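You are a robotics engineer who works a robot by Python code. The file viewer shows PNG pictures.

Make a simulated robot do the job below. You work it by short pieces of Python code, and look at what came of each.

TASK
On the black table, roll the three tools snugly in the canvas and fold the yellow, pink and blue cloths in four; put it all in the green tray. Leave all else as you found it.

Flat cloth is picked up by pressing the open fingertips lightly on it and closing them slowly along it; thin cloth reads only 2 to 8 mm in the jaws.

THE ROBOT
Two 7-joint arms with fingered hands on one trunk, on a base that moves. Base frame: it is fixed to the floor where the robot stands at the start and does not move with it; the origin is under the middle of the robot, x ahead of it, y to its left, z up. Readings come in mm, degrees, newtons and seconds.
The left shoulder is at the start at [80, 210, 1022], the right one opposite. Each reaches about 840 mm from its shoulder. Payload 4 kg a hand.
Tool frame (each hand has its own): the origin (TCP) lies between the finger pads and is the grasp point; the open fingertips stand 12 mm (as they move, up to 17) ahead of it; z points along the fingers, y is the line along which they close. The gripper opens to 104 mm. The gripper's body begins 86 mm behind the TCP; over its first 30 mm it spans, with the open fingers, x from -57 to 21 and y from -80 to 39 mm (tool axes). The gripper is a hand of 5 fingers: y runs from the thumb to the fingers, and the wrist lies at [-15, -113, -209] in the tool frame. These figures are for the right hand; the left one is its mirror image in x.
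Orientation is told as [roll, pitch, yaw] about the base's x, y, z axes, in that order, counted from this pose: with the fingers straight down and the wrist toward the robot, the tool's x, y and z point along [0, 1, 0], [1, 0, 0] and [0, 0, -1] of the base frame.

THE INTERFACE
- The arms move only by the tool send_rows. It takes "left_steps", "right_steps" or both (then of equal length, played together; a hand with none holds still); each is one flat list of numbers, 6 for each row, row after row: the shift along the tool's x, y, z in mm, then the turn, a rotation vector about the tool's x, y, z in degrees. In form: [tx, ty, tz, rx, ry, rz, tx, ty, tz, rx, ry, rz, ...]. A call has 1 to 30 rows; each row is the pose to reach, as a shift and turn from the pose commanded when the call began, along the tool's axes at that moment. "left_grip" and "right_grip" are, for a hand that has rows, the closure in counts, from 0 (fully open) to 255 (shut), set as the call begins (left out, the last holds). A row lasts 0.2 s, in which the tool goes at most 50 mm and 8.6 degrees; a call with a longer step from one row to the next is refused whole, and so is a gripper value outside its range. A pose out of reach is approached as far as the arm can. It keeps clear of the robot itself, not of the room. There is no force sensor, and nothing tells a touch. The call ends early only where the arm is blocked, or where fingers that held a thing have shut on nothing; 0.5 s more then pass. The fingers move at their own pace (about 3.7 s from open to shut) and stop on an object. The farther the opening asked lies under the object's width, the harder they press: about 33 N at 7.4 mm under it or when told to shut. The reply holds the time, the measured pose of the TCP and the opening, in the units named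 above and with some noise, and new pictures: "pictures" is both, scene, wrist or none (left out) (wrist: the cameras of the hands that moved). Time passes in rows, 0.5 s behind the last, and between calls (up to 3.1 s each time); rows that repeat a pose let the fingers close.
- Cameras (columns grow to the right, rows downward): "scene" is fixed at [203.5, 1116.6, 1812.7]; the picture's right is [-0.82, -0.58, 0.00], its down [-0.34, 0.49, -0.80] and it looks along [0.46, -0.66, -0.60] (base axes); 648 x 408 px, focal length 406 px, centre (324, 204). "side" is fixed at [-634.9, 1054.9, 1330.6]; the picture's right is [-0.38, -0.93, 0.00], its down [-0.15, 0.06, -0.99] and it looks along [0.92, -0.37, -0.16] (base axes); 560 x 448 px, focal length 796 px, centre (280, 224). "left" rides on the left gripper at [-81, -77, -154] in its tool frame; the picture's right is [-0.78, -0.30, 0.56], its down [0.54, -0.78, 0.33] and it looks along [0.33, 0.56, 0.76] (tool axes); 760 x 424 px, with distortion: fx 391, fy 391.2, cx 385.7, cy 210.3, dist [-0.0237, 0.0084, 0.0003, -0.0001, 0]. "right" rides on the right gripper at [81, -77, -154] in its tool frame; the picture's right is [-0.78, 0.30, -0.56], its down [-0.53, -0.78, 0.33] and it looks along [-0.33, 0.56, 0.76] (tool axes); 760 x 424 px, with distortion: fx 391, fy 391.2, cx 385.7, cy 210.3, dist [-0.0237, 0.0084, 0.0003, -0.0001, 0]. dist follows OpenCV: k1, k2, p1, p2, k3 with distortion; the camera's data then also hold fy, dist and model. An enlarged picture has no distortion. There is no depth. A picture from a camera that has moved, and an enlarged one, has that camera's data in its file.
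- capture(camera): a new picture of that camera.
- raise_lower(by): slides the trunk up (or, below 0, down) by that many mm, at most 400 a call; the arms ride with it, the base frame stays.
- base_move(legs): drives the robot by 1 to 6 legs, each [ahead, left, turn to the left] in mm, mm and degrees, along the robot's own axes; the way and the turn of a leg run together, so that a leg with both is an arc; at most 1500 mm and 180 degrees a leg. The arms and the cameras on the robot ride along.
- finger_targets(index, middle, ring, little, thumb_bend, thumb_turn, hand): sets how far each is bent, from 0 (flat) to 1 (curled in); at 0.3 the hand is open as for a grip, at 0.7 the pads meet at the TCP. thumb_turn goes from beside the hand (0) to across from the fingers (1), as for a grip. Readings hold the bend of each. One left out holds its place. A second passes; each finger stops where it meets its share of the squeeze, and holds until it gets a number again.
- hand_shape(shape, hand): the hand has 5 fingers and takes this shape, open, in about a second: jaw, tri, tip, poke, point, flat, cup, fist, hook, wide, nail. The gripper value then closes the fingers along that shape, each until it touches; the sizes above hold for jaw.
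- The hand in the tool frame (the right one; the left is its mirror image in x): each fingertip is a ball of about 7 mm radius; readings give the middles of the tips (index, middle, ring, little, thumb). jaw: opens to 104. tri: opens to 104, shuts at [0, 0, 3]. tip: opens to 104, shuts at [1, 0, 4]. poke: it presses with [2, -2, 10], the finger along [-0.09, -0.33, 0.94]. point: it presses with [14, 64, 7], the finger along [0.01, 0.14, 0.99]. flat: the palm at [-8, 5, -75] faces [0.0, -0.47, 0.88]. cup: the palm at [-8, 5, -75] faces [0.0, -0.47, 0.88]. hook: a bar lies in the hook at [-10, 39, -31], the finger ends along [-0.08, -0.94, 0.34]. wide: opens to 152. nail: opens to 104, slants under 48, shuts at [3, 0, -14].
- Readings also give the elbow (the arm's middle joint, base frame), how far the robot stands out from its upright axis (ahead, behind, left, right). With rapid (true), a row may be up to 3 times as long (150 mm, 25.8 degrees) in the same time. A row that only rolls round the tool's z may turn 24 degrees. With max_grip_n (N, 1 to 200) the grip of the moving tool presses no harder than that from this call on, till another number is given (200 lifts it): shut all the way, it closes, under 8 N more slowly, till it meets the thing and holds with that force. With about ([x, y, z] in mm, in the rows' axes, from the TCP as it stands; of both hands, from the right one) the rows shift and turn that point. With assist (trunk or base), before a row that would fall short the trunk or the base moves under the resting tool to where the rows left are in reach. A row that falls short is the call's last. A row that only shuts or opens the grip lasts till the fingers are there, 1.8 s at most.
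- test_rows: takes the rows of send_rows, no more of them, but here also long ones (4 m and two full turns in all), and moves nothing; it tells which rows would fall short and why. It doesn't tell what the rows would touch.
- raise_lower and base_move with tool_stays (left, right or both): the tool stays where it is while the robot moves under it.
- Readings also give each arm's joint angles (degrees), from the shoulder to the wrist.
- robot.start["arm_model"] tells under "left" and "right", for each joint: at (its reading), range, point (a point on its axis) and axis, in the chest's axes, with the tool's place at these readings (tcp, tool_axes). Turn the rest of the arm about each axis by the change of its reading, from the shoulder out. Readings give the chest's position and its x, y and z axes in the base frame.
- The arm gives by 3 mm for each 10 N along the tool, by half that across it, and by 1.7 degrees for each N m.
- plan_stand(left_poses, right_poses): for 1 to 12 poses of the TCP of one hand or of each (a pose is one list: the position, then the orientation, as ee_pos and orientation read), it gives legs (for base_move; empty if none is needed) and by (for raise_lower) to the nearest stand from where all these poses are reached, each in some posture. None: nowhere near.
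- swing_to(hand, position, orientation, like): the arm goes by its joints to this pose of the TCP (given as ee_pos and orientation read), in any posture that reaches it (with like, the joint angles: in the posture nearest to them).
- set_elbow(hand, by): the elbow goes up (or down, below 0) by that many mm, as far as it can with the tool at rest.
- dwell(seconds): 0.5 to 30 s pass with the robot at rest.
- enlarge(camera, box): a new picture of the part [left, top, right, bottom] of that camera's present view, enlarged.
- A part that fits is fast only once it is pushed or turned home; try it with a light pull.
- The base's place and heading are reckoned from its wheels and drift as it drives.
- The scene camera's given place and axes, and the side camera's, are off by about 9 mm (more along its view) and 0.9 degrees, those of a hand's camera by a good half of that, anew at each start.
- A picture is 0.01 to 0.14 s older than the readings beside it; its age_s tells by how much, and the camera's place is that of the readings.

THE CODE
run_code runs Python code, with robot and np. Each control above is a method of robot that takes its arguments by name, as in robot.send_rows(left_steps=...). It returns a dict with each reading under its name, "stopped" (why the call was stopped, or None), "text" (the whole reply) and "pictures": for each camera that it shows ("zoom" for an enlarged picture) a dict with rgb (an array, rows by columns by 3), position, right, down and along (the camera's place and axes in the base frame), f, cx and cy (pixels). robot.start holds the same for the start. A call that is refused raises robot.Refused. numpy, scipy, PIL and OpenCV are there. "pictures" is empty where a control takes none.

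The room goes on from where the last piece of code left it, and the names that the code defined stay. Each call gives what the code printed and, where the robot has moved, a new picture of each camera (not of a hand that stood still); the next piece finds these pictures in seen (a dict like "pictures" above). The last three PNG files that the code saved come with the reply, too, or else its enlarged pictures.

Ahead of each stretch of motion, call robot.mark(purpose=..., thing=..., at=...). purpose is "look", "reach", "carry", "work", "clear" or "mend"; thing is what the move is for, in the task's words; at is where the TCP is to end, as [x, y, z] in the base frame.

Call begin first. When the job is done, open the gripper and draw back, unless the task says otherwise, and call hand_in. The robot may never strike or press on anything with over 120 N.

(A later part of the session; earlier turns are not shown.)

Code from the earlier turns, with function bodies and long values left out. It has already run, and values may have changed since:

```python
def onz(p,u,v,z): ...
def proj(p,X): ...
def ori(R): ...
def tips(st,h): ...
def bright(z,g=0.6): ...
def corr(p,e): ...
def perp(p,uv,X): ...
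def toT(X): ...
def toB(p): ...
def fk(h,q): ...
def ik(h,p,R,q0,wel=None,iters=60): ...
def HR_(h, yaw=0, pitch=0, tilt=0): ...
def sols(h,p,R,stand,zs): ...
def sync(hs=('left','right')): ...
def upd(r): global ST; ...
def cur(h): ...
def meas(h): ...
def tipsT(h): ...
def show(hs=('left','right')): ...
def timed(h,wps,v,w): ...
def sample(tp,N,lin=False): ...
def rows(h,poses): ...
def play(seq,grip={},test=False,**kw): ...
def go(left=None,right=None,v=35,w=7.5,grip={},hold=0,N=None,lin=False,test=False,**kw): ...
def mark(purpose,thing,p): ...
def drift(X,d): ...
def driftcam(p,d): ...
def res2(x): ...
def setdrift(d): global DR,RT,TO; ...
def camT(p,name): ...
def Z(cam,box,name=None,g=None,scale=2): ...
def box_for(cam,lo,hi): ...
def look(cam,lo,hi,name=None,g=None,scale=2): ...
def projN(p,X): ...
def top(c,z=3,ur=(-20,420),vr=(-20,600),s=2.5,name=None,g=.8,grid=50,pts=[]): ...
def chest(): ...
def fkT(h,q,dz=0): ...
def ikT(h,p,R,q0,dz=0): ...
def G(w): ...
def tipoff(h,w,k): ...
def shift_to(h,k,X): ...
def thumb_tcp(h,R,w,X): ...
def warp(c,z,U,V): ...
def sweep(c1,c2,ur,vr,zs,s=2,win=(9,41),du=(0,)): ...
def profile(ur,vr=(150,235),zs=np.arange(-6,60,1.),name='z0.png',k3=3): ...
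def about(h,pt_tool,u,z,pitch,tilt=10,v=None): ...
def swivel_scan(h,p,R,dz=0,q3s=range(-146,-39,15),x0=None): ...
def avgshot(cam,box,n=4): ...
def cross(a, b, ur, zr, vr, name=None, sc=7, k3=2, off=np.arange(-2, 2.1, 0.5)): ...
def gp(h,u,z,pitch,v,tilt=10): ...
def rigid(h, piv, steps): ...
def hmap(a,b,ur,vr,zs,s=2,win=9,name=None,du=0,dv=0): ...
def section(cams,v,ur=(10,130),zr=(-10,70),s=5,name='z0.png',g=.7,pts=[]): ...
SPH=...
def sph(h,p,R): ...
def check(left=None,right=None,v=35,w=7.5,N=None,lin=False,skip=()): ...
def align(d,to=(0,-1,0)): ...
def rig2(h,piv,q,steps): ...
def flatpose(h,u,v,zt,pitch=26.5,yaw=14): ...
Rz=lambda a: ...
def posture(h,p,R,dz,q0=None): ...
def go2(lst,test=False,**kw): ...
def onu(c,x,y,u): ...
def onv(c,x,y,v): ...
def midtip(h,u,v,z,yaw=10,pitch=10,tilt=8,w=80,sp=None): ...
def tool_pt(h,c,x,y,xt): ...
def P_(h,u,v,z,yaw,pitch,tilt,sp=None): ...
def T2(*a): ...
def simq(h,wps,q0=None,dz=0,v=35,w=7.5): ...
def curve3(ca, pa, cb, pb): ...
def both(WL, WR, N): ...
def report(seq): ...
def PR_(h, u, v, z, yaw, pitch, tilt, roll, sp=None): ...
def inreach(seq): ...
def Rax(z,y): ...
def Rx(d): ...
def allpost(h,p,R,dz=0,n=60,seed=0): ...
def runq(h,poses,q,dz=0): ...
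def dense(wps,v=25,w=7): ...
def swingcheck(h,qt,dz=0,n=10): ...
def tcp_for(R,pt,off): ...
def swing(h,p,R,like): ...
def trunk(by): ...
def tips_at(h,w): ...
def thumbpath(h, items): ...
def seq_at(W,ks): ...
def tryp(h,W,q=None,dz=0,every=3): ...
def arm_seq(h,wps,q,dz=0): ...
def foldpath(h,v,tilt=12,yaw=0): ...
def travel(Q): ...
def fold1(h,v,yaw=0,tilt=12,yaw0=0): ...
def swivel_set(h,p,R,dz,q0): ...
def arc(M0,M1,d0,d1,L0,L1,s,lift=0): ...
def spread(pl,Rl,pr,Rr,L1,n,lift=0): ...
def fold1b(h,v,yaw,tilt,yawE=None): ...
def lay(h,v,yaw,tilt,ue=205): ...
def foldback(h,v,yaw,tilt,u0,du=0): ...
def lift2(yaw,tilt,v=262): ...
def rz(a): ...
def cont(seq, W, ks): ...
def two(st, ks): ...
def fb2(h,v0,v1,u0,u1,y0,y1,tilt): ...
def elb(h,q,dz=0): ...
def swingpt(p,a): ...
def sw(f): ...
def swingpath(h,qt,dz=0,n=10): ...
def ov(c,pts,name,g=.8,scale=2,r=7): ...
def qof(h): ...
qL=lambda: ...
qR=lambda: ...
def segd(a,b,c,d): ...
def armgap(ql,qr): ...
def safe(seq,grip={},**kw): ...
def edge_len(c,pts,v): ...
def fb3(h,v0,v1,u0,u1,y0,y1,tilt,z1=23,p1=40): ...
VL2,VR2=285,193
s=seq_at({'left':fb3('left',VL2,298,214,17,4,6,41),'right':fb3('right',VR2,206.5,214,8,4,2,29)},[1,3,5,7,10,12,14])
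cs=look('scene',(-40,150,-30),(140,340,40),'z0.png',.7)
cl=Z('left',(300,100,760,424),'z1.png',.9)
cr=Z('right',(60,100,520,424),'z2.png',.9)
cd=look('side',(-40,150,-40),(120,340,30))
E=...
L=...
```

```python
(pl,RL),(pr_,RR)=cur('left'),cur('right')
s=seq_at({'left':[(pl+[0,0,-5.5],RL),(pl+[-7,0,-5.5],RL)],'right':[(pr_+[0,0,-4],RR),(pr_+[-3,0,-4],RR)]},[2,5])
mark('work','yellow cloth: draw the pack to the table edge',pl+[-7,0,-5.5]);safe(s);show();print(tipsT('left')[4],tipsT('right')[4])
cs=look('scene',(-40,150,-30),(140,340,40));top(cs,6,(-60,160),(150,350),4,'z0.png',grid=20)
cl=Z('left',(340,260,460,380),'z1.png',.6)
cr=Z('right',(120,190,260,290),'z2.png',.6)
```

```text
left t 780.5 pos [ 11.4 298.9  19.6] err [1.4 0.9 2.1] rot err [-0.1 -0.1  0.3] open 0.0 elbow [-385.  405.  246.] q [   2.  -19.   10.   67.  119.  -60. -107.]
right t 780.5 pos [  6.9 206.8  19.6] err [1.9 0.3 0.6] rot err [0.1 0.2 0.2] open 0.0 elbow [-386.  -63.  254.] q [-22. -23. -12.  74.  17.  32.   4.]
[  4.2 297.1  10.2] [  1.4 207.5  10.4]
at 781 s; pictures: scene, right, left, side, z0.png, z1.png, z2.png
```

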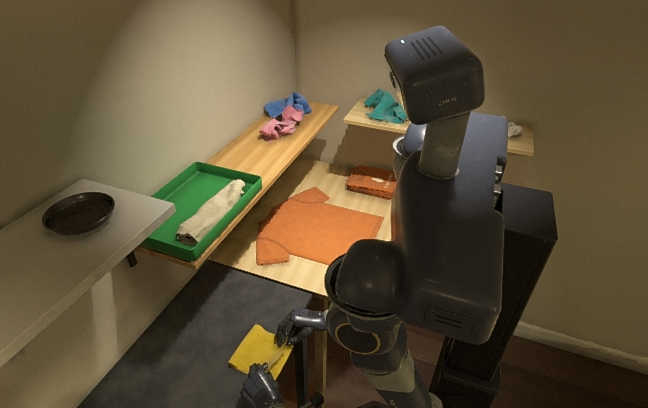

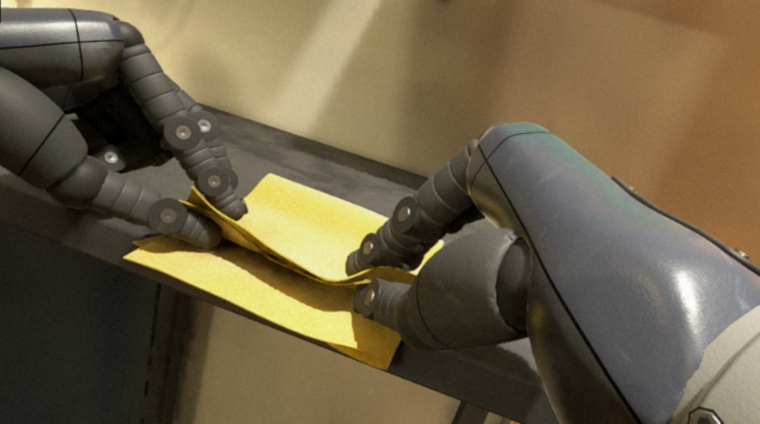

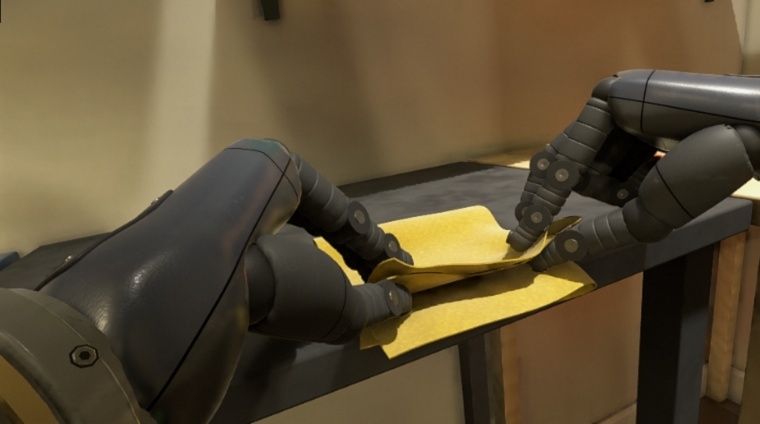

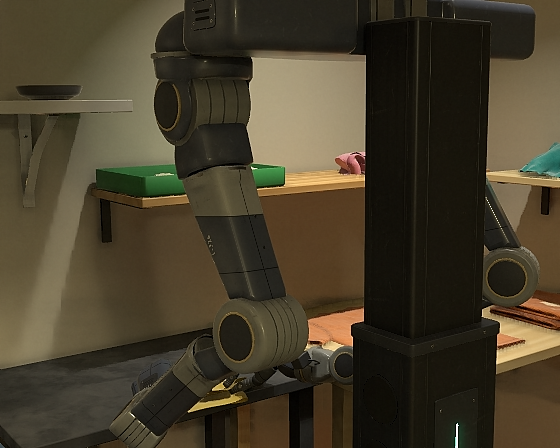

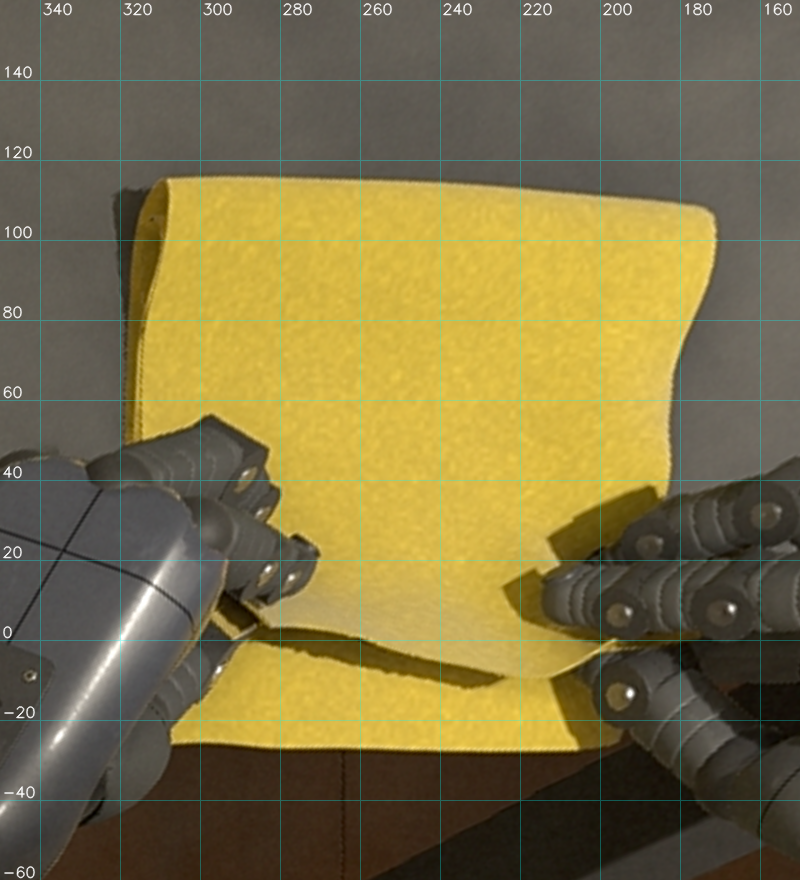

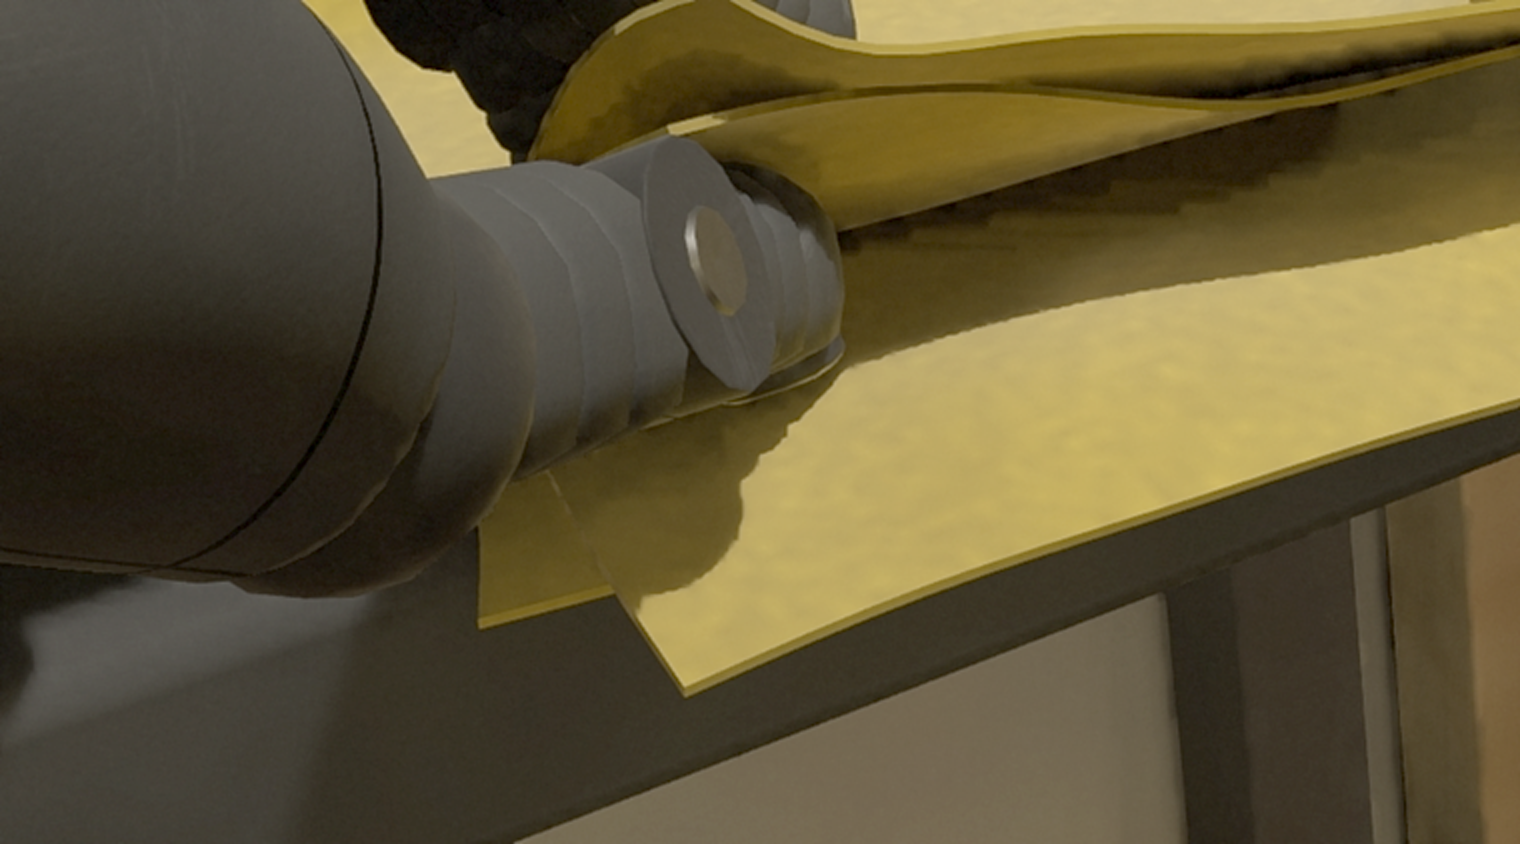

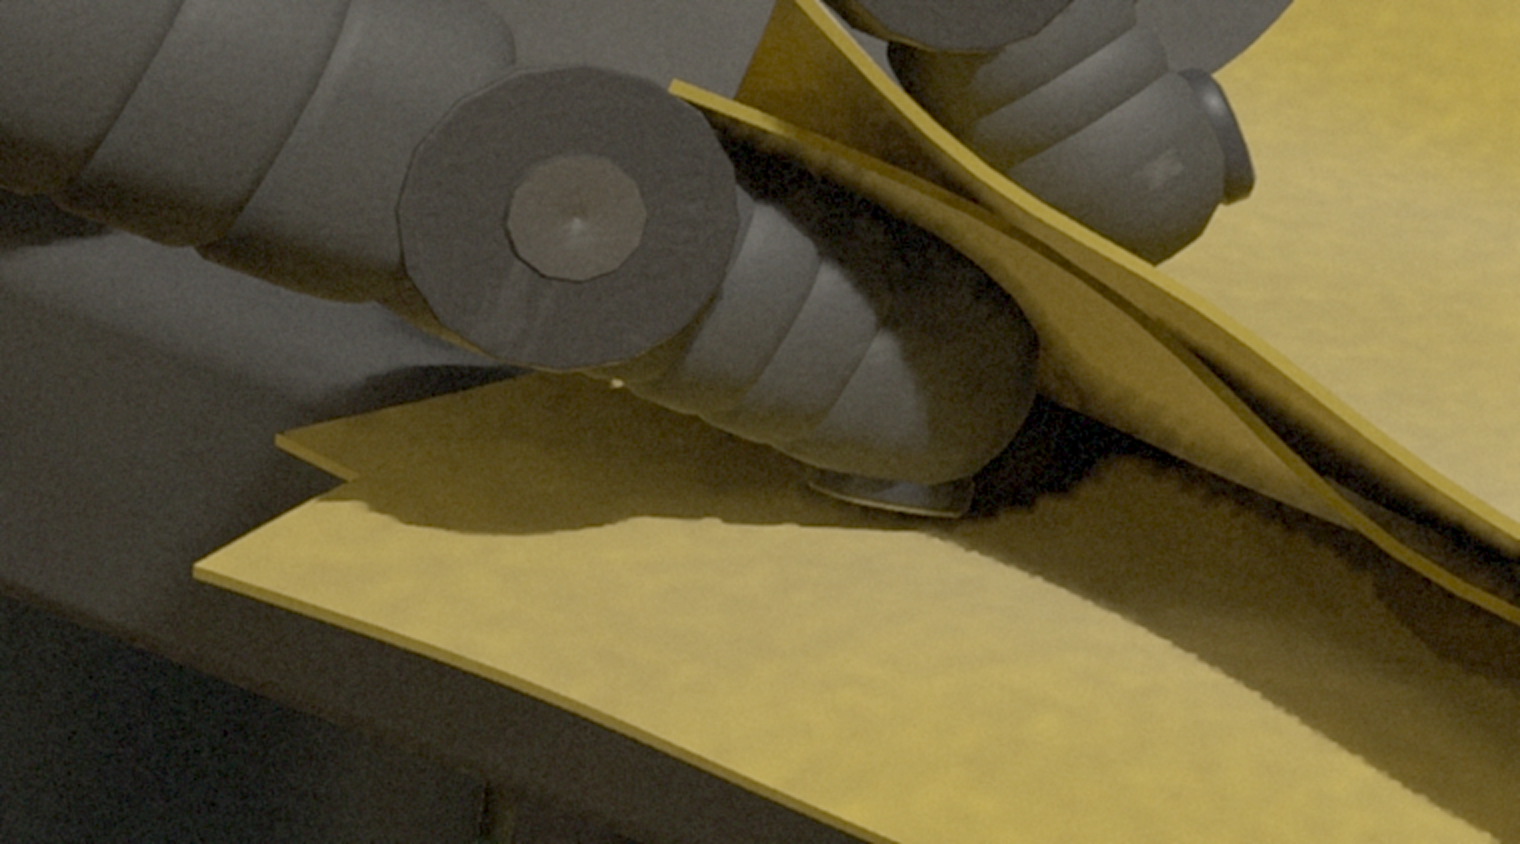

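```python
(pl,RL),(pr_,RR)=cur('left'),cur('right')
s=seq_at({'left':[(pl+[-7,0,0.5],RL),(pl+[-7.5,0,4],RL)],'right':[(pr_+[-2,0,0],RR),(pr_+[-2,0,3],RR)]},[3,4])
safe(s)
tl=cur('left')[0]+RL@tips_at('left',0)[2];tr=cur('right')[0]+RR@tips_at('right',0)[2];print(tl,tr)
WL=thumbpath('left',[(tl+[0,1,0],RL,14),(tl+[-7,14,0],RL,31),(tl+[-24,32,0],RL,47),(tl+[-50,36,-6],RL,52)])
WR=thumbpath('right',[(tr+[0,-1,0],RR,14),(tr+[-10,-6,1],RR,31),(tr+[-32,-16,1],RR,47),(tr+[-52,-18,-6],RR,52)])
s=seq_at({'left':WL,'right':WR},[3,6,9,11]);report(s)
mark('clear','yellow cloth',WL[-1][0]);safe(s,{'left':G(54),'right':G(54)});show()
cs=look('scene',(-40,150,-30),(140,340,40));top(cs,6,(-60,160),(150,350),4,'z0.png',grid=20)
cl=Z('left',(340,130,720,424),'z1.png',.8)
cr=Z('right',(60,130,440,424),'z2.png',.8)
```

```text
[ -2.4 296.5  14.6] [ -1.5 207.8  14.8]
rows 11 span 92 143 {'hands': (73, 1, (12, 12)), 'ltable': (21, 0, 8), 'rtable': (30, 0, 8)}
left t 785.0 pos [-26.6 331.8  32. ] err [ 1.1 -0.2 -0.2] rot err [ 0.   0.1 -0. ] open 56.0 elbow [-410.  406.  258.] q [   0.  -25.   18.   72.  117.  -66. -104.]
right t 785.0 pos [-28.4 187.4  32.8] err [ 0.7 -1.8  0.1] rot err [ 0.1 -0.1  0.1] open 55.2 elbow [-416.  -80.  274.] q [-24. -31. -10.  80.  16.  34.   5.]
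at 785 s; pictures: scene, right, left, side, z0.png, z1.png, z2.png
```

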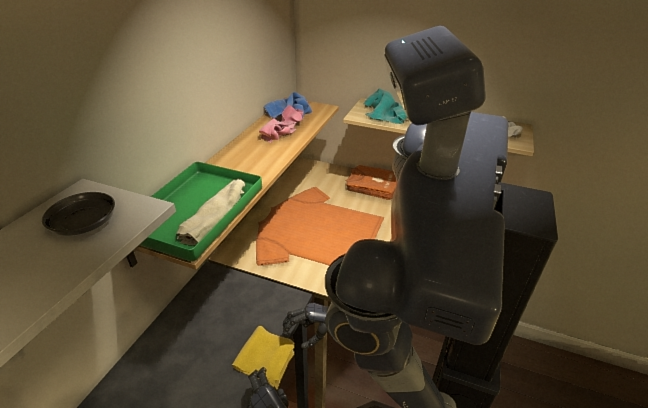

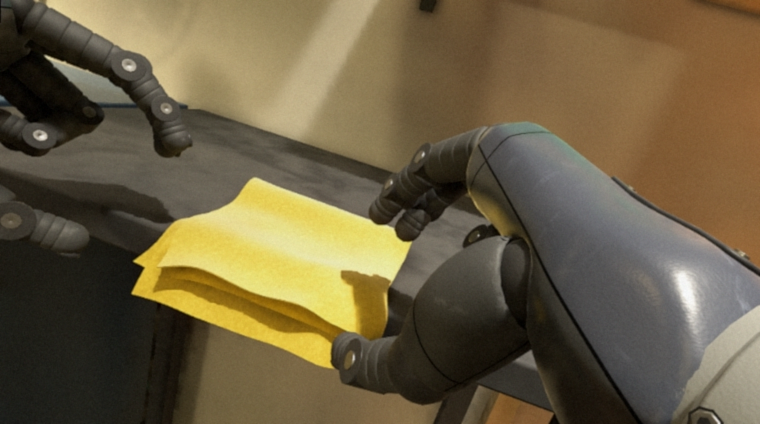

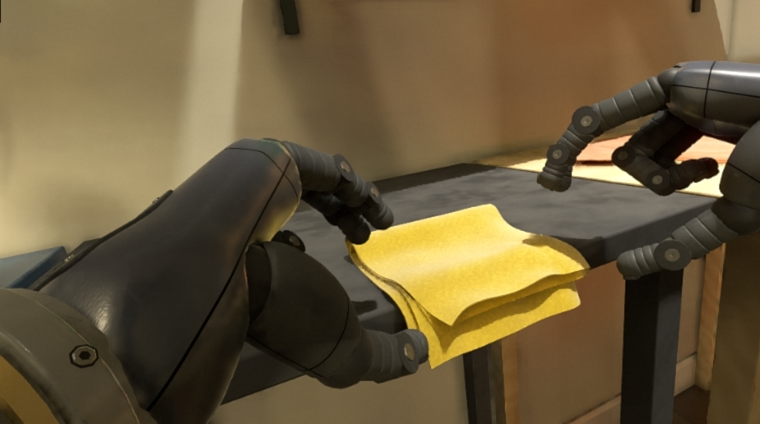

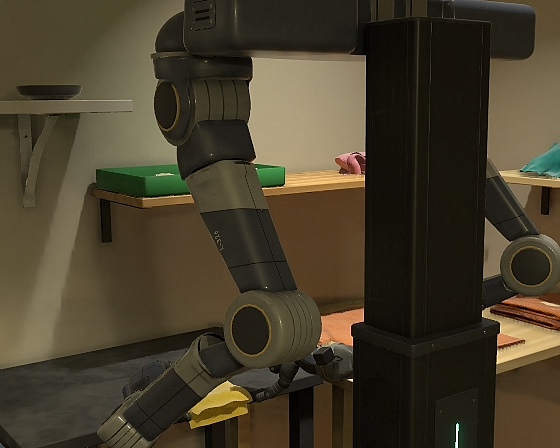

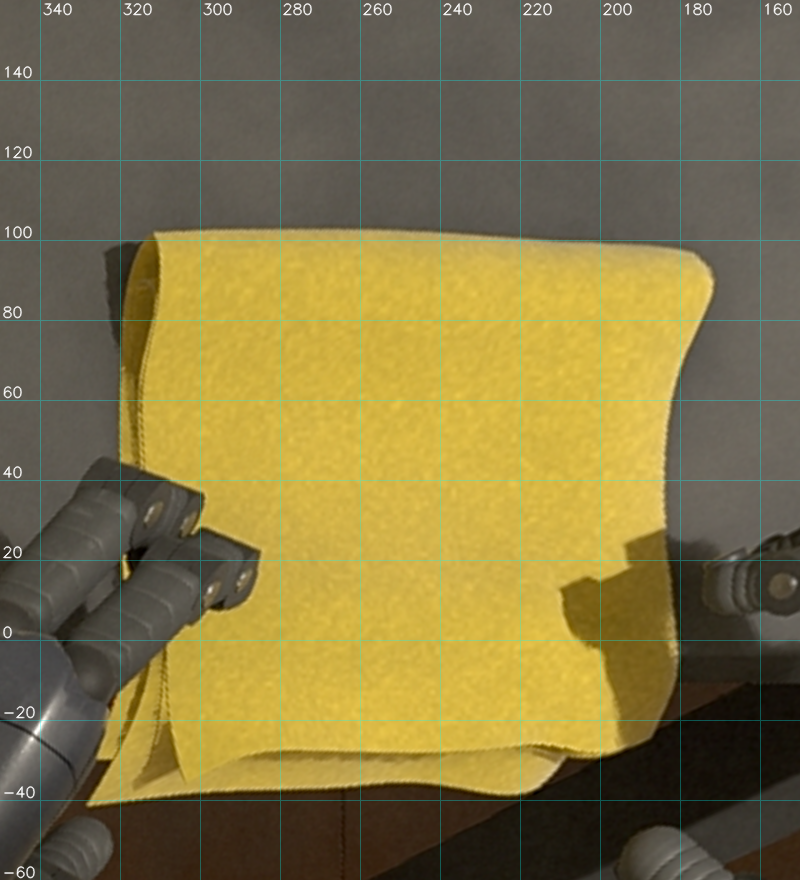

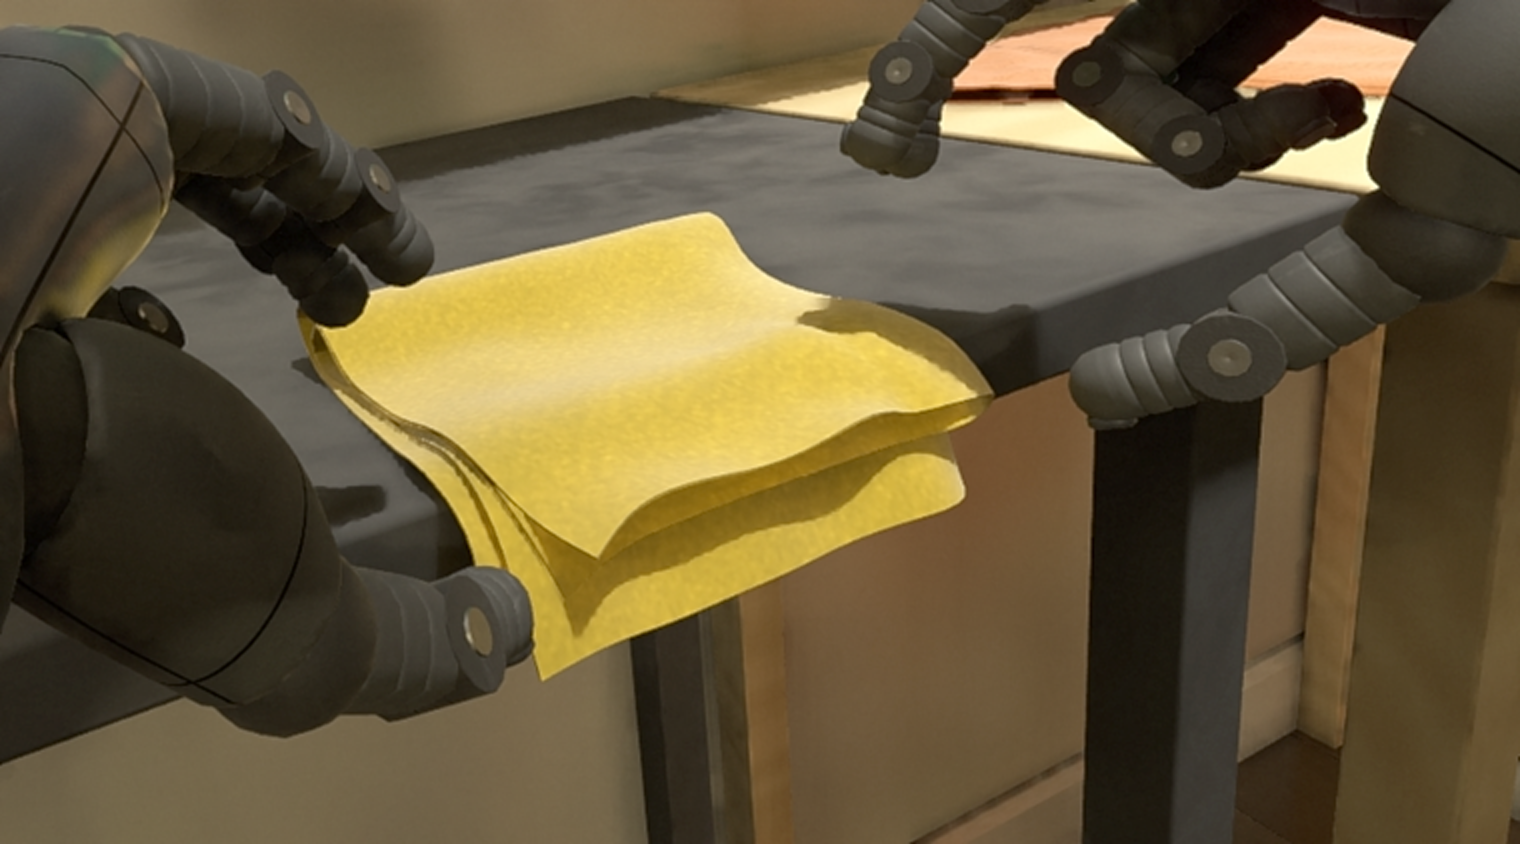

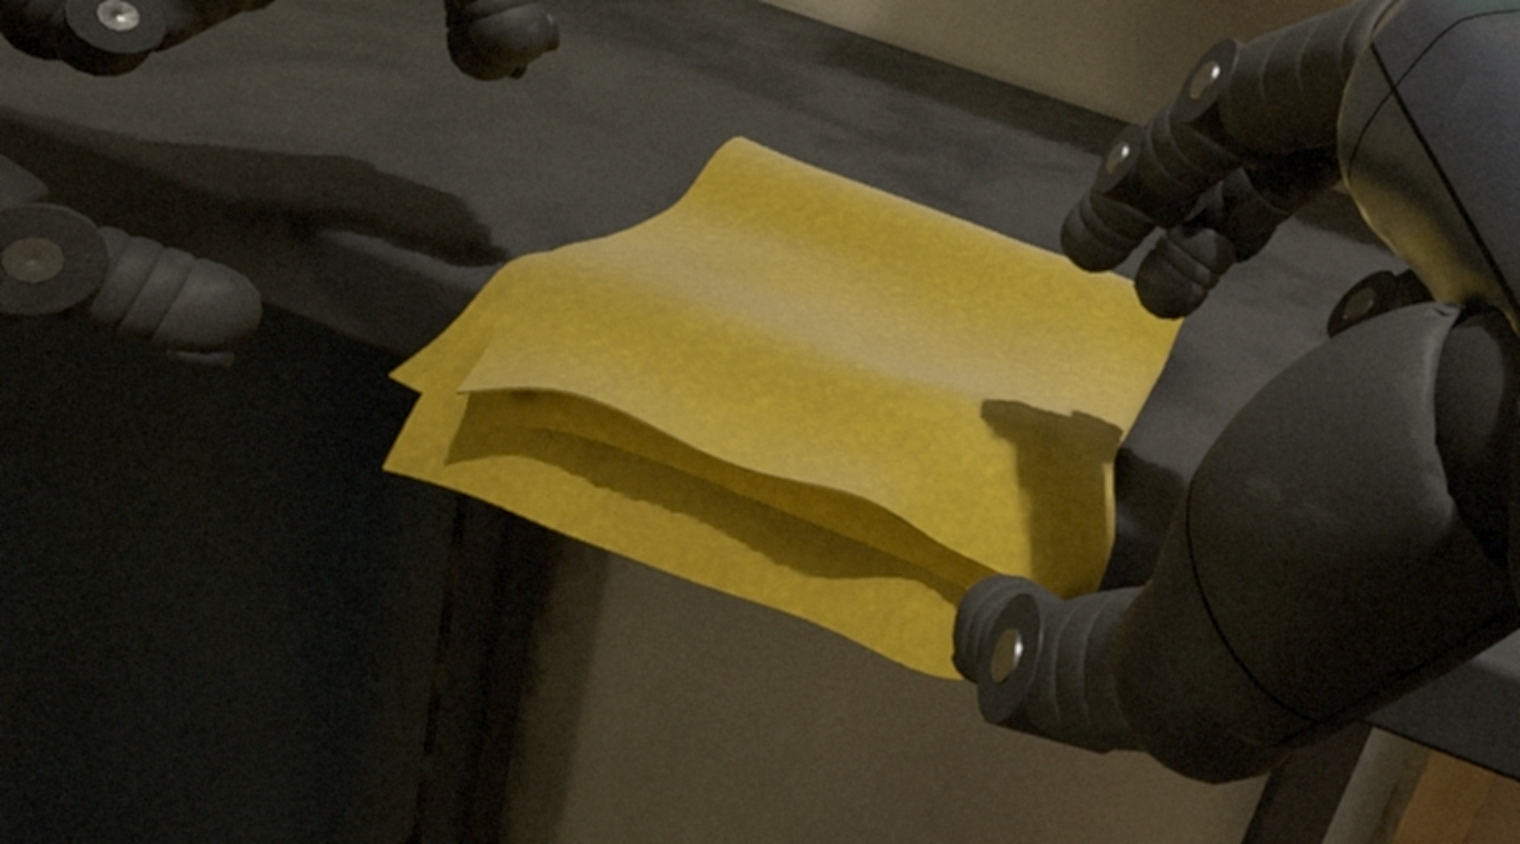

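```python
cl0,cr0,cs0=cl,cr,cs
print('L2',T2((cl,542,680),(cr,383,468)),'L3',T2((cl,577,633),(cr,446,463)),'L4',T2((cl,600,556),(cr,460,393)),'L1',T2((cr,389,376),(cs,*(2*proj(cs,np.array([-30,326,6.]))))))
print(np.array(curve3(cr,[(470,492),(580,540),(700,583),(820,622),(920,670),(955,680)],cl,[(542,680),(640,635),(720,603),(800,567),(870,535),(930,513),(962,498),(965,480)])))
cs=look('scene',(-40,150,-30),(140,340,40));top(cs,6,(-60,160),(150,350),4,'z0.png',grid=20)
cd=look('side',(-50,170,-40),(20,340,20),'z1.png',.7)
cl=Z('left',(340,130,720,424),'z2.png',.8)
```

```text
L2 (array([-31.1, 313.9, -25.2]), [0.5, 0.5]) L3 (array([-27.5, 303.5, -21.5]), [0.8, 0.8]) L4 (array([-31.9, 299.4,  -3.1]), [0.4, 0.4]) L1 (array([-25.7, 319. ,  -9.5]), [0.5, 0.5])
[[ -26.8  298.6  -27.4    0. ]
 [   8.8  295.4  -58.3    0. ]
 [  22.4  270.6  -68.7    0. ]
 [  -5.5  230.6  -43.7    0. ]
 [ 100.8  225.8 -134.5    0. ]
 [  53.1  207.4  -93.6    0. ]]
at 785 s; pictures: z0.png, z1.png, z2.png
```

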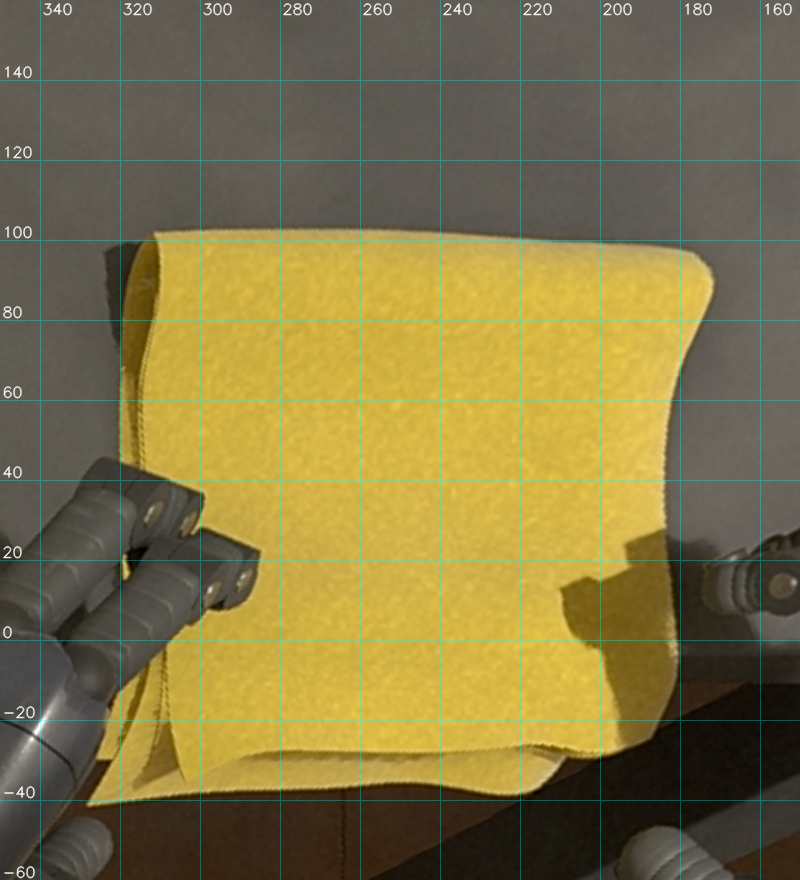

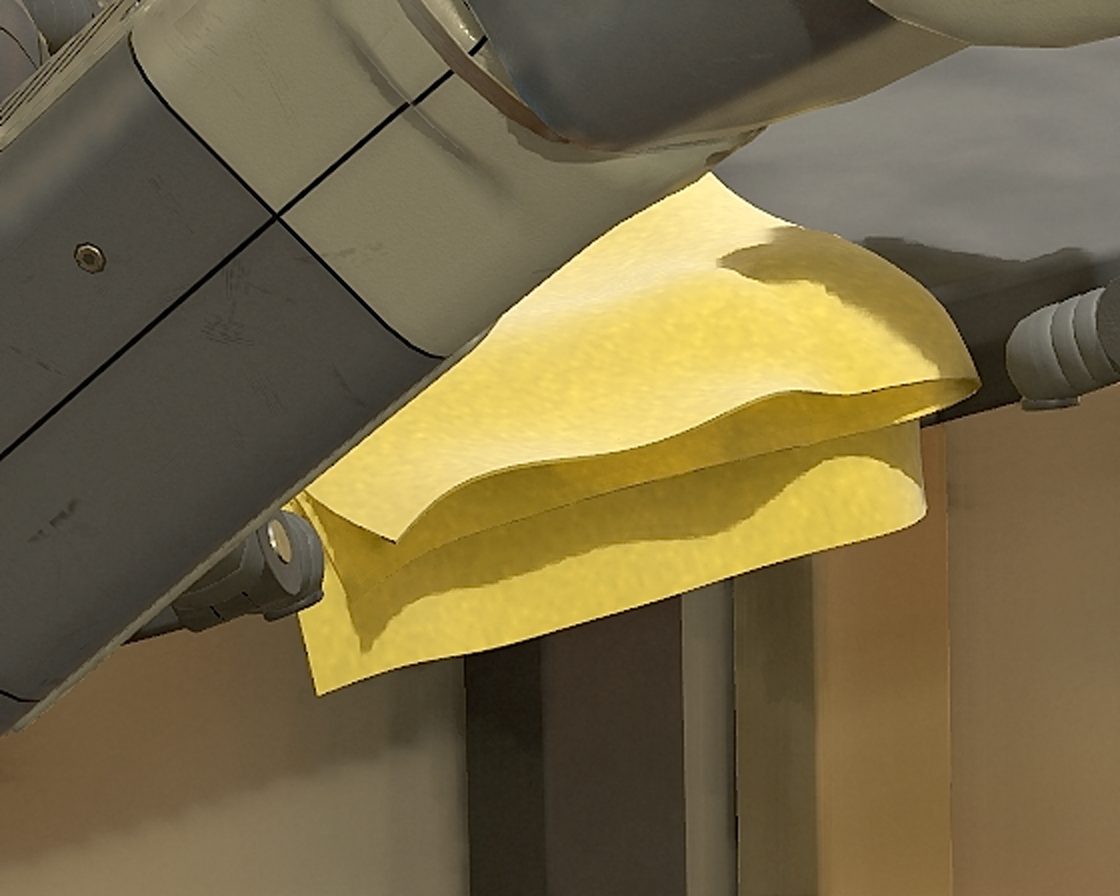

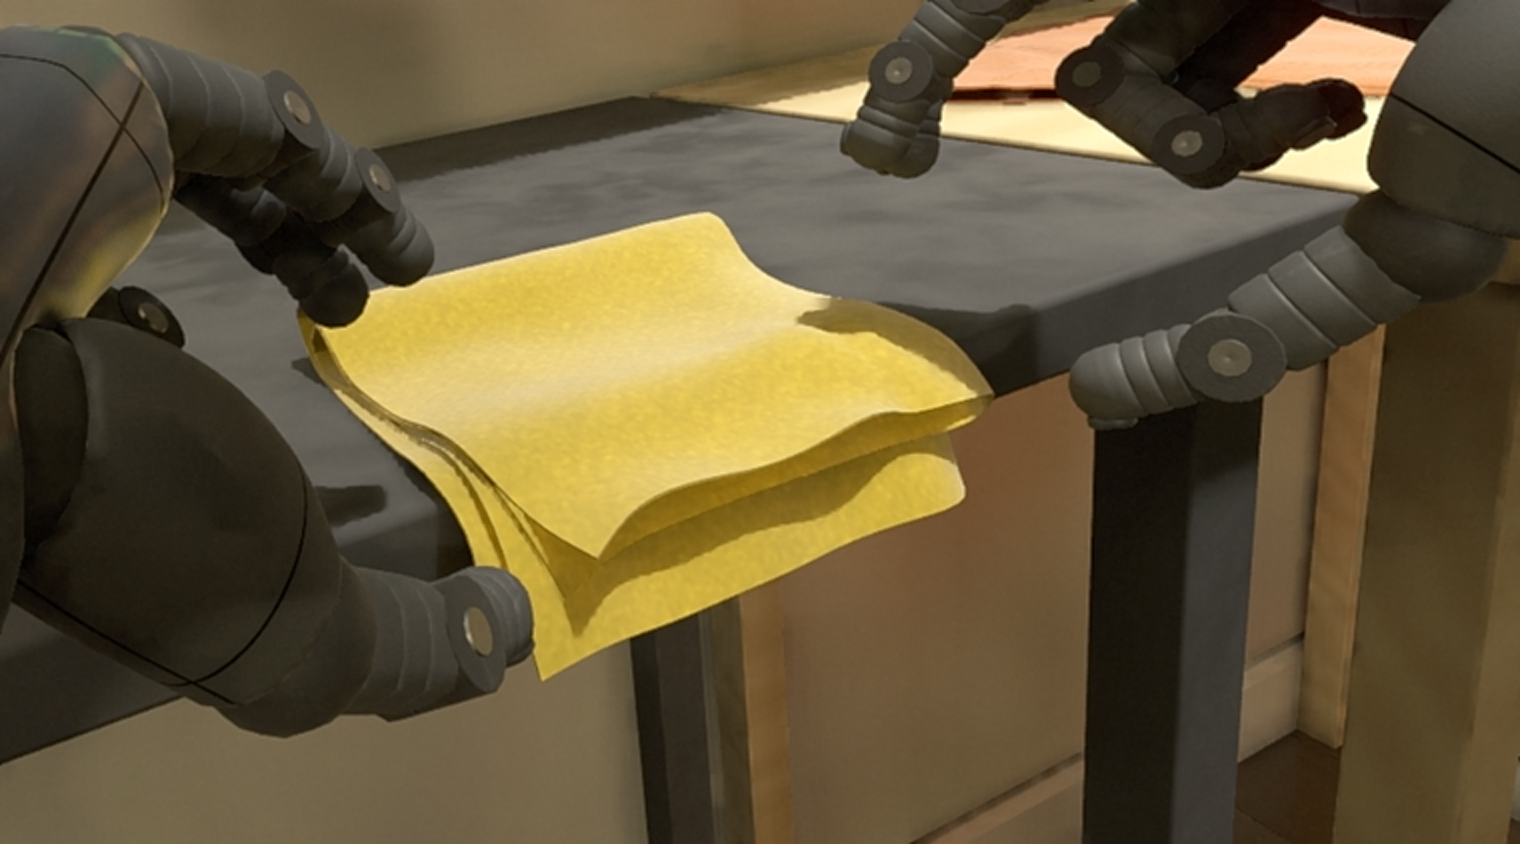

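```python
print('low apex',T2((cl,962,495),(cd,925,515)),'top apex',T2((cl,992,398),(cd,980,385)))
print(np.array(curve3(cd,[(400,667),(500,647),(620,610),(740,570),(860,541),(910,527)],cl,[(542,680),(640,635),(720,603),(800,567),(870,535),(930,513),(962,498)])))
w=66
for (oL,oR) in [((8,62,24),(8,62,22)),((10,60,28),(10,60,24)),((6,66,22),(6,66,20))]:
    RL=HR_('left',*oL);RR=HR_('right',*oR);RL0=HR_('left',6,48,36);RR0=HR_('right',5,48,27)
    def tp(h,v,R0_,R,dv):
        return thumbpath(h,[((-66,v+dv,-14),R0_,60),((-58,v+dv*.5,-44),R,w),((-10,v,-46),R,w),((-10,v,-40),R,w),((-17,v,-35),R,w),((-20,v,-28),R,w),((-20,v,-20),R,w),((-19,v,-12),R,w),((-14,v,-4),R,w)])
    W={'left':tp('left',286,RL0,RL,32),'right':tp('right',212,RR0,RR,-20)}
    s=seq_at(W,[3,7,11,12,14,16,18,20,22]);report(s);print(oL,oR,inreach(s))
    for h,q in(('left',qL()),('right',qR())):
        m=runq(h,s[h],q);print(h,m[:4],m[4][10].round(),elb(h,m[4][10]).round())
```

```text
low apex (array([-12.7, 185. , -34.9]), [1.0, 1.0]) top apex (array([ -7.6, 169.6, -16. ]), [0.0, 0.0])
[[-23.3 292.2 -30.2   0. ]
 [-18.8 271.  -33.7   0.1]
 [-19.  248.3 -32.9   0.1]
 [-18.6 225.  -32.    0.1]
 [-17.6 200.6 -33.2   0. ]
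 [-16.1 189.7 -33.8   0. ]]
rows 22 span 72 137 {'ltable': (-3, 10, 8), 'rtable': (-1, 10, 8), 'hands': (48, 21, (0, 0))}
(8, 62, 24) (8, 62, 22) True
left (19, np.float64(0.0), 127, 7) [  19.  -13.   -7.   40.  140.  -79. -152.] [-349.  386.  234.]
right (35, np.float64(0.0), 210, 7) [-18.  -7. -24.  37.  17.  72.  -1.] [-315.  -34.  227.]
rows 22 span 70 137 {'ltable': (-5, 10, 8), 'rtable': (-3, 10, 8), 'hands': (49, 10, (12, 12))}
(10, 60, 28) (10, 60, 24) True
left (26, np.float64(0.0), 128, 6) [  13.  -11.   -1.   41.  135.  -78. -145.] [-342.  395.  232.]
right (36, np.float64(0.0), 216, 6) [-24.  -9. -15.  40.  10.  68.   4.] [-320.  -39.  228.]
rows 22 span 73 137 {'ltable': (1, 10, 8), 'rtable': (3, 10, 8), 'hands': (24, 10, (0, 0))}
(6, 66, 22) (6, 66, 20) True
left (12, np.float64(0.0), 125, 9) [  24.  -11.  -13.   35.  145.  -84. -159.] [-341.  384.  232.]
right (27, np.float64(0.0), 205, 10) [-11.  -3. -42.  30.  30.  81.  -7.] [-292.  -27.  223.]
at 785 s; pictures: scene, side
```

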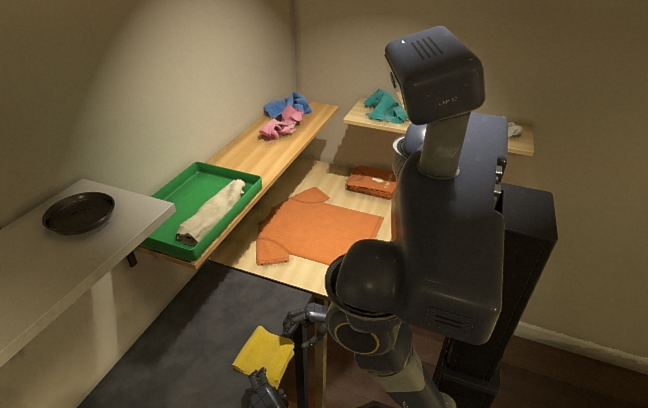

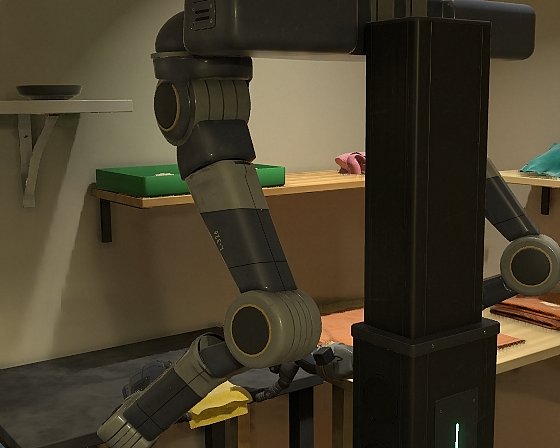

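```python
def fromtop(c,pts,z): return [tuple(2*proj(c,np.array([u,v,z],float))) for u,v in pts]
hem=fromtop(cs,[(-41,328),(-38,300),(-37,270),(-35.5,247),(-38,228),(-37.5,217),(-31,210)],6)
print(np.array(curve3(cd,[(318,694),(400,667),(500,647),(620,610),(740,570),(860,541),(910,527),(926,510)],cs,hem)))
print('top apex',T2((cs,*fromtop(cs,[(-26,189)],6)[0]),(cd,980,385)))
print(SPH)
```

```text
[[-31.  311.5 -27.2   0. ]
 [-29.4 295.8 -27.3   0.1]
 [-27.1 275.9 -29.6   0. ]
 [-26.4 252.7 -29.3   0.1]
 [-25.  228.9 -28.8   0. ]
 [-27.7 207.  -28.2   0. ]
 [-26.9 196.6 -28.5   0. ]
 [-20.1 189.  -29.6   0. ]]
top apex (array([-21.2, 179. ,  -9.7]), [0.4, 0.4])
[[  81.  -77. -154.   24.]
 [  85.  -90. -180.   16.]
 [  45.  -80. -155.   12.]
 [ -15. -113. -209.   48.]
 [ -15.  -80. -148.   42.]
 [ -15.  -45. -115.   38.]
 [ -15.   -5. -100.   36.]
 [ -17.   15.  -70.   34.]
 [ -35.   15.  -50.   24.]
 [  -5.   28.  -45.   22.]
 [   3.  -45.  -70.   22.]
 [   0.  -35.  -30.   14.]
 [   0.   15.  -12.   16.]]
at 785 s; pictures: none, as the robot has not moved
```

```python
FJ=np.array([[28,22,-28],[27,-3,-36],[43,18,-38],[39,-2,-43],[25.5,-7.5,-56],[35.8,-8.8,-62.5]])
def curled(h,p,R):
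    F=FJ.copy()
    if h=='right': F[:,0]*=-1
    return p+F@R.T
cl5=Z('left',(420,100,760,330),'z0.png',.8)
ov(cl5,[(x,(255,0,0)) for x in curled('right',*meas('right'))],'z0.png',r=8)
for w,oL,oR in [(80,(12,66,18),(12,66,14)),(84,(14,66,16),(12,66,12)),(84,(12,68,20),(10,68,16))]:
    RL=HR_('left',*oL);RR=HR_('right',*oR);RL0=HR_('left',8,48,34);RR0=HR_('right',6,48,25)
    def tp(h,v,R0_,R,dv):
        return thumbpath(h,[((-68,v+dv,-14),R0_,70),((-58,v+dv*.5,-44),R,w),((-10,v,-46),R,w),((-10,v,-41),R,w),((-17,v,-36),R,w),((-20,v,-29),R,w),((-20,v,-20),R,w),((-19,v,-12),R,w),((-14,v,-4),R,w)])
    W={'left':tp('left',286,RL0,RL,32),'right':tp('right',210,RR0,RR,-20)}
    s=seq_at(W,[3,7,11,12,14,16,18,20,22]);report(s);print(w,oL,oR,inreach(s))
    for h,q in(('left',qL()),('right',qR())):
        m=runq(h,s[h],q);print(h,m[:4],m[4][10].round(),elb(h,m[4][10]).round(),curled(h,*s[h][10])[[1,3]].round().tolist())
```

```text
rows 22 span 71 137 {'ltable': (6, 10, 8), 'hands': (31, 10, (0, 0)), 'rtable': (9, 10, 8)}
80 (12, 66, 18) (12, 66, 14) True
left (14, np.float64(0.0), 124, 8) [  21.  -12.  -10.   39.  142.  -82. -158.] [-346.  385.  234.] [[-10.0, 325.0, 7.0], [-9.0, 338.0, 9.0]]
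right (33, np.float64(0.0), 205, 8) [-12.  -6. -33.  35.  22.  77.  -8.] [-309.  -29.  226.] [[-13.0, 173.0, 8.0], [-13.0, 159.0, 10.0]]
rows 22 span 69 137 {'ltable': (9, 10, 8), 'hands': (24, 10, (0, 0)), 'rtable': (12, 10, 8)}
84 (14, 66, 16) (12, 66, 12) True
left (14, np.float64(0.0), 123, 8) [  21.  -13.  -10.   40.  141.  -81. -158.] [-349.  384.  234.] [[-9.0, 324.0, 9.0], [-9.0, 337.0, 11.0]]
right (33, np.float64(0.0), 201, 8) [ -9.  -6. -37.  36.  24.  77. -11.] [-311.  -28.  226.] [[-13.0, 174.0, 10.0], [-14.0, 160.0, 13.0]]
rows 22 span 72 137 {'ltable': (7, 10, 8), 'hands': (38, 21, (0, 0)), 'rtable': (10, 10, 8)}
84 (12, 68, 20) (10, 68, 16) True
left (14, np.float64(0.0), 125, 8) [  18.  -10.   -8.   35.  142.  -85. -158.] [-336.  392.  231.] [[-10.0, 325.0, 8.0], [-9.0, 339.0, 10.0]]
right (29, np.float64(0.0), 206, 9) [-12.  -4. -37.  32.  25.  81.  -8.] [-298.  -28.  224.] [[-14.0, 172.0, 9.0], [-14.0, 158.0, 11.0]]
at 785 s; pictures: scene, side, z0.png
```

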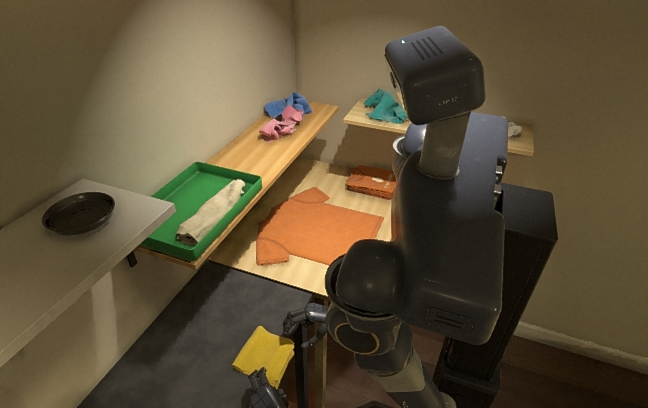

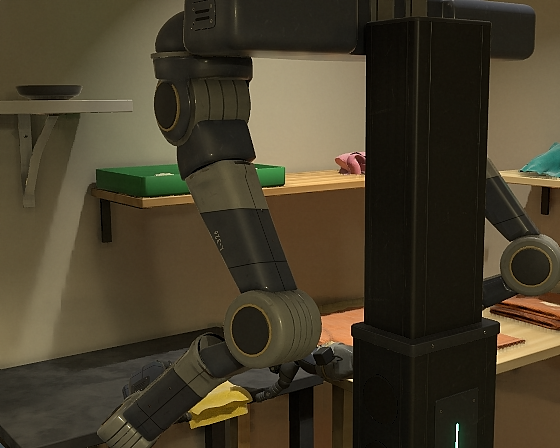

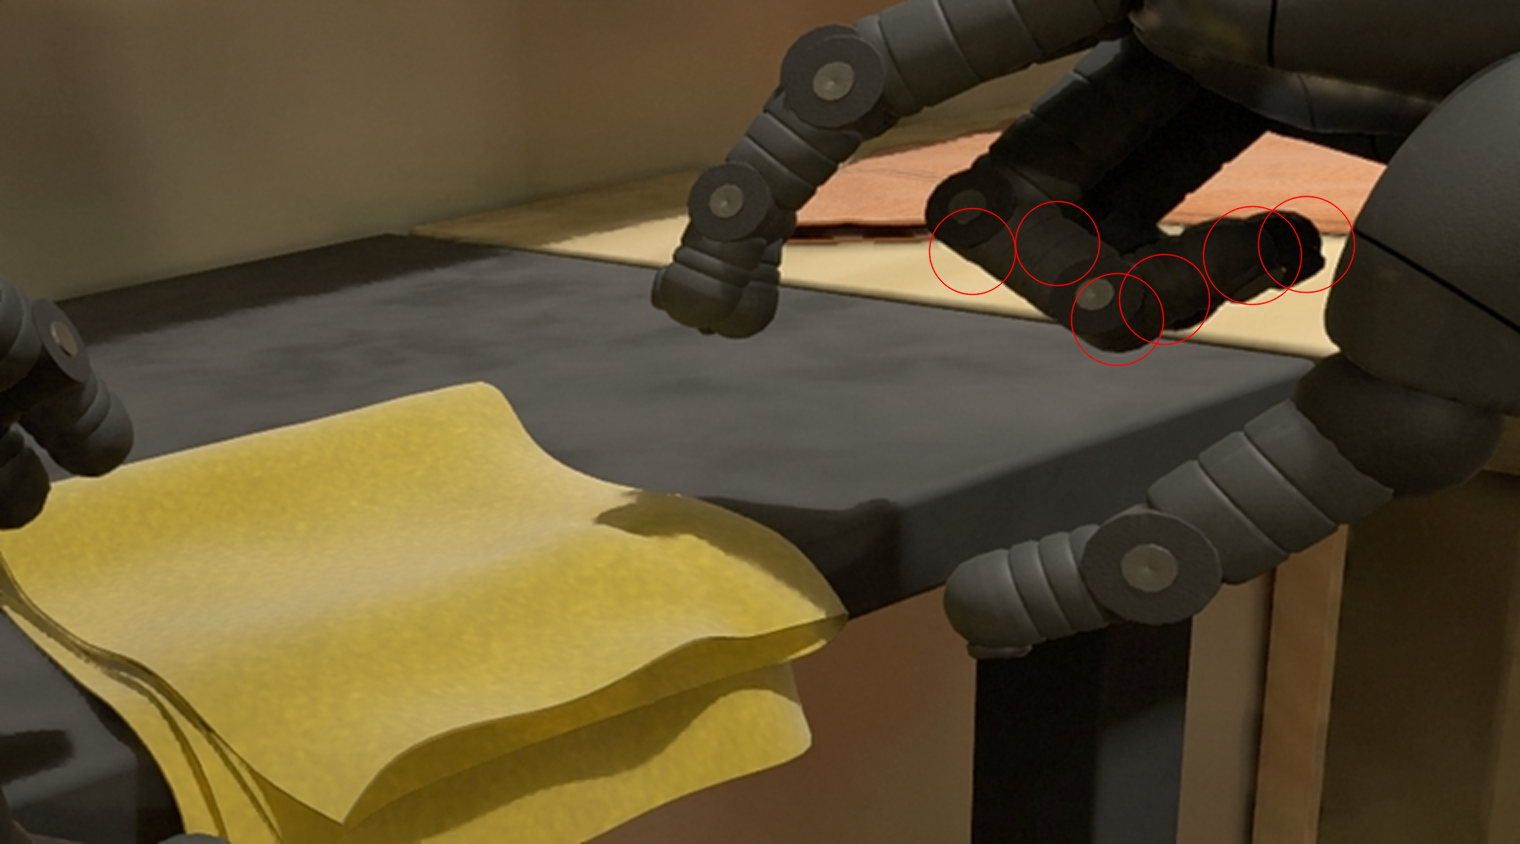

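```python
w=84;RL=HR_('left',12,68,20);RR=HR_('right',10,68,16)
def tp(h,v,R0_,R,dv): return thumbpath(h,[((-68,v+dv,-14),R0_,70),((-58,v+dv*.5,-45),R,w),((-10,v,-46),R,w)])
s=seq_at({'left':tp('left',286,RL0,RL,32),'right':tp('right',210,RR0,RR,-20)},[3,8,12]);report(s)
mark('reach','yellow cloth: all four layers at the table edge',s['left'][-1][0]);safe(s,{'left':G(83),'right':G(83)});show();print(tipsT('left')[4],tipsT('right')[4])
cl=Z('left',(360,160,720,424),'z0.png',.7)
cr=Z('right',(40,160,400,424),'z1.png',.7)
cd=look('side',(-50,170,-50),(20,340,20),'z2.png',.7)
```

```text
rows 12 span 72 136 {'ltable': (7, 11, 8), 'hands': (38, 11, (0, 0)), 'rtable': (10, 11, 8)}
left t 787.9 pos [  7.1 283.4   1.1] err [ 1.2 -0.3 -0.3] rot err [-0.   0.3  0.2] open 85.0 elbow [-337.  389.  231.] q [  21.  -11.  -10.   36.  140.  -85. -157.]
right t 787.9 pos [  7.3 210.9   1. ] err [ 1.3 -1.1 -0.4] rot err [-0.2  0.3 -0.2] open 84.4 elbow [-302.  -27.  225.] q [-10.  -5. -37.  33.  23.  80.  -8.]
[ -9.3 285.4 -46.1] [ -8.6 209.  -46.6]
at 788 s; pictures: scene, right, left, side, z0.png, z1.png, z2.png
```

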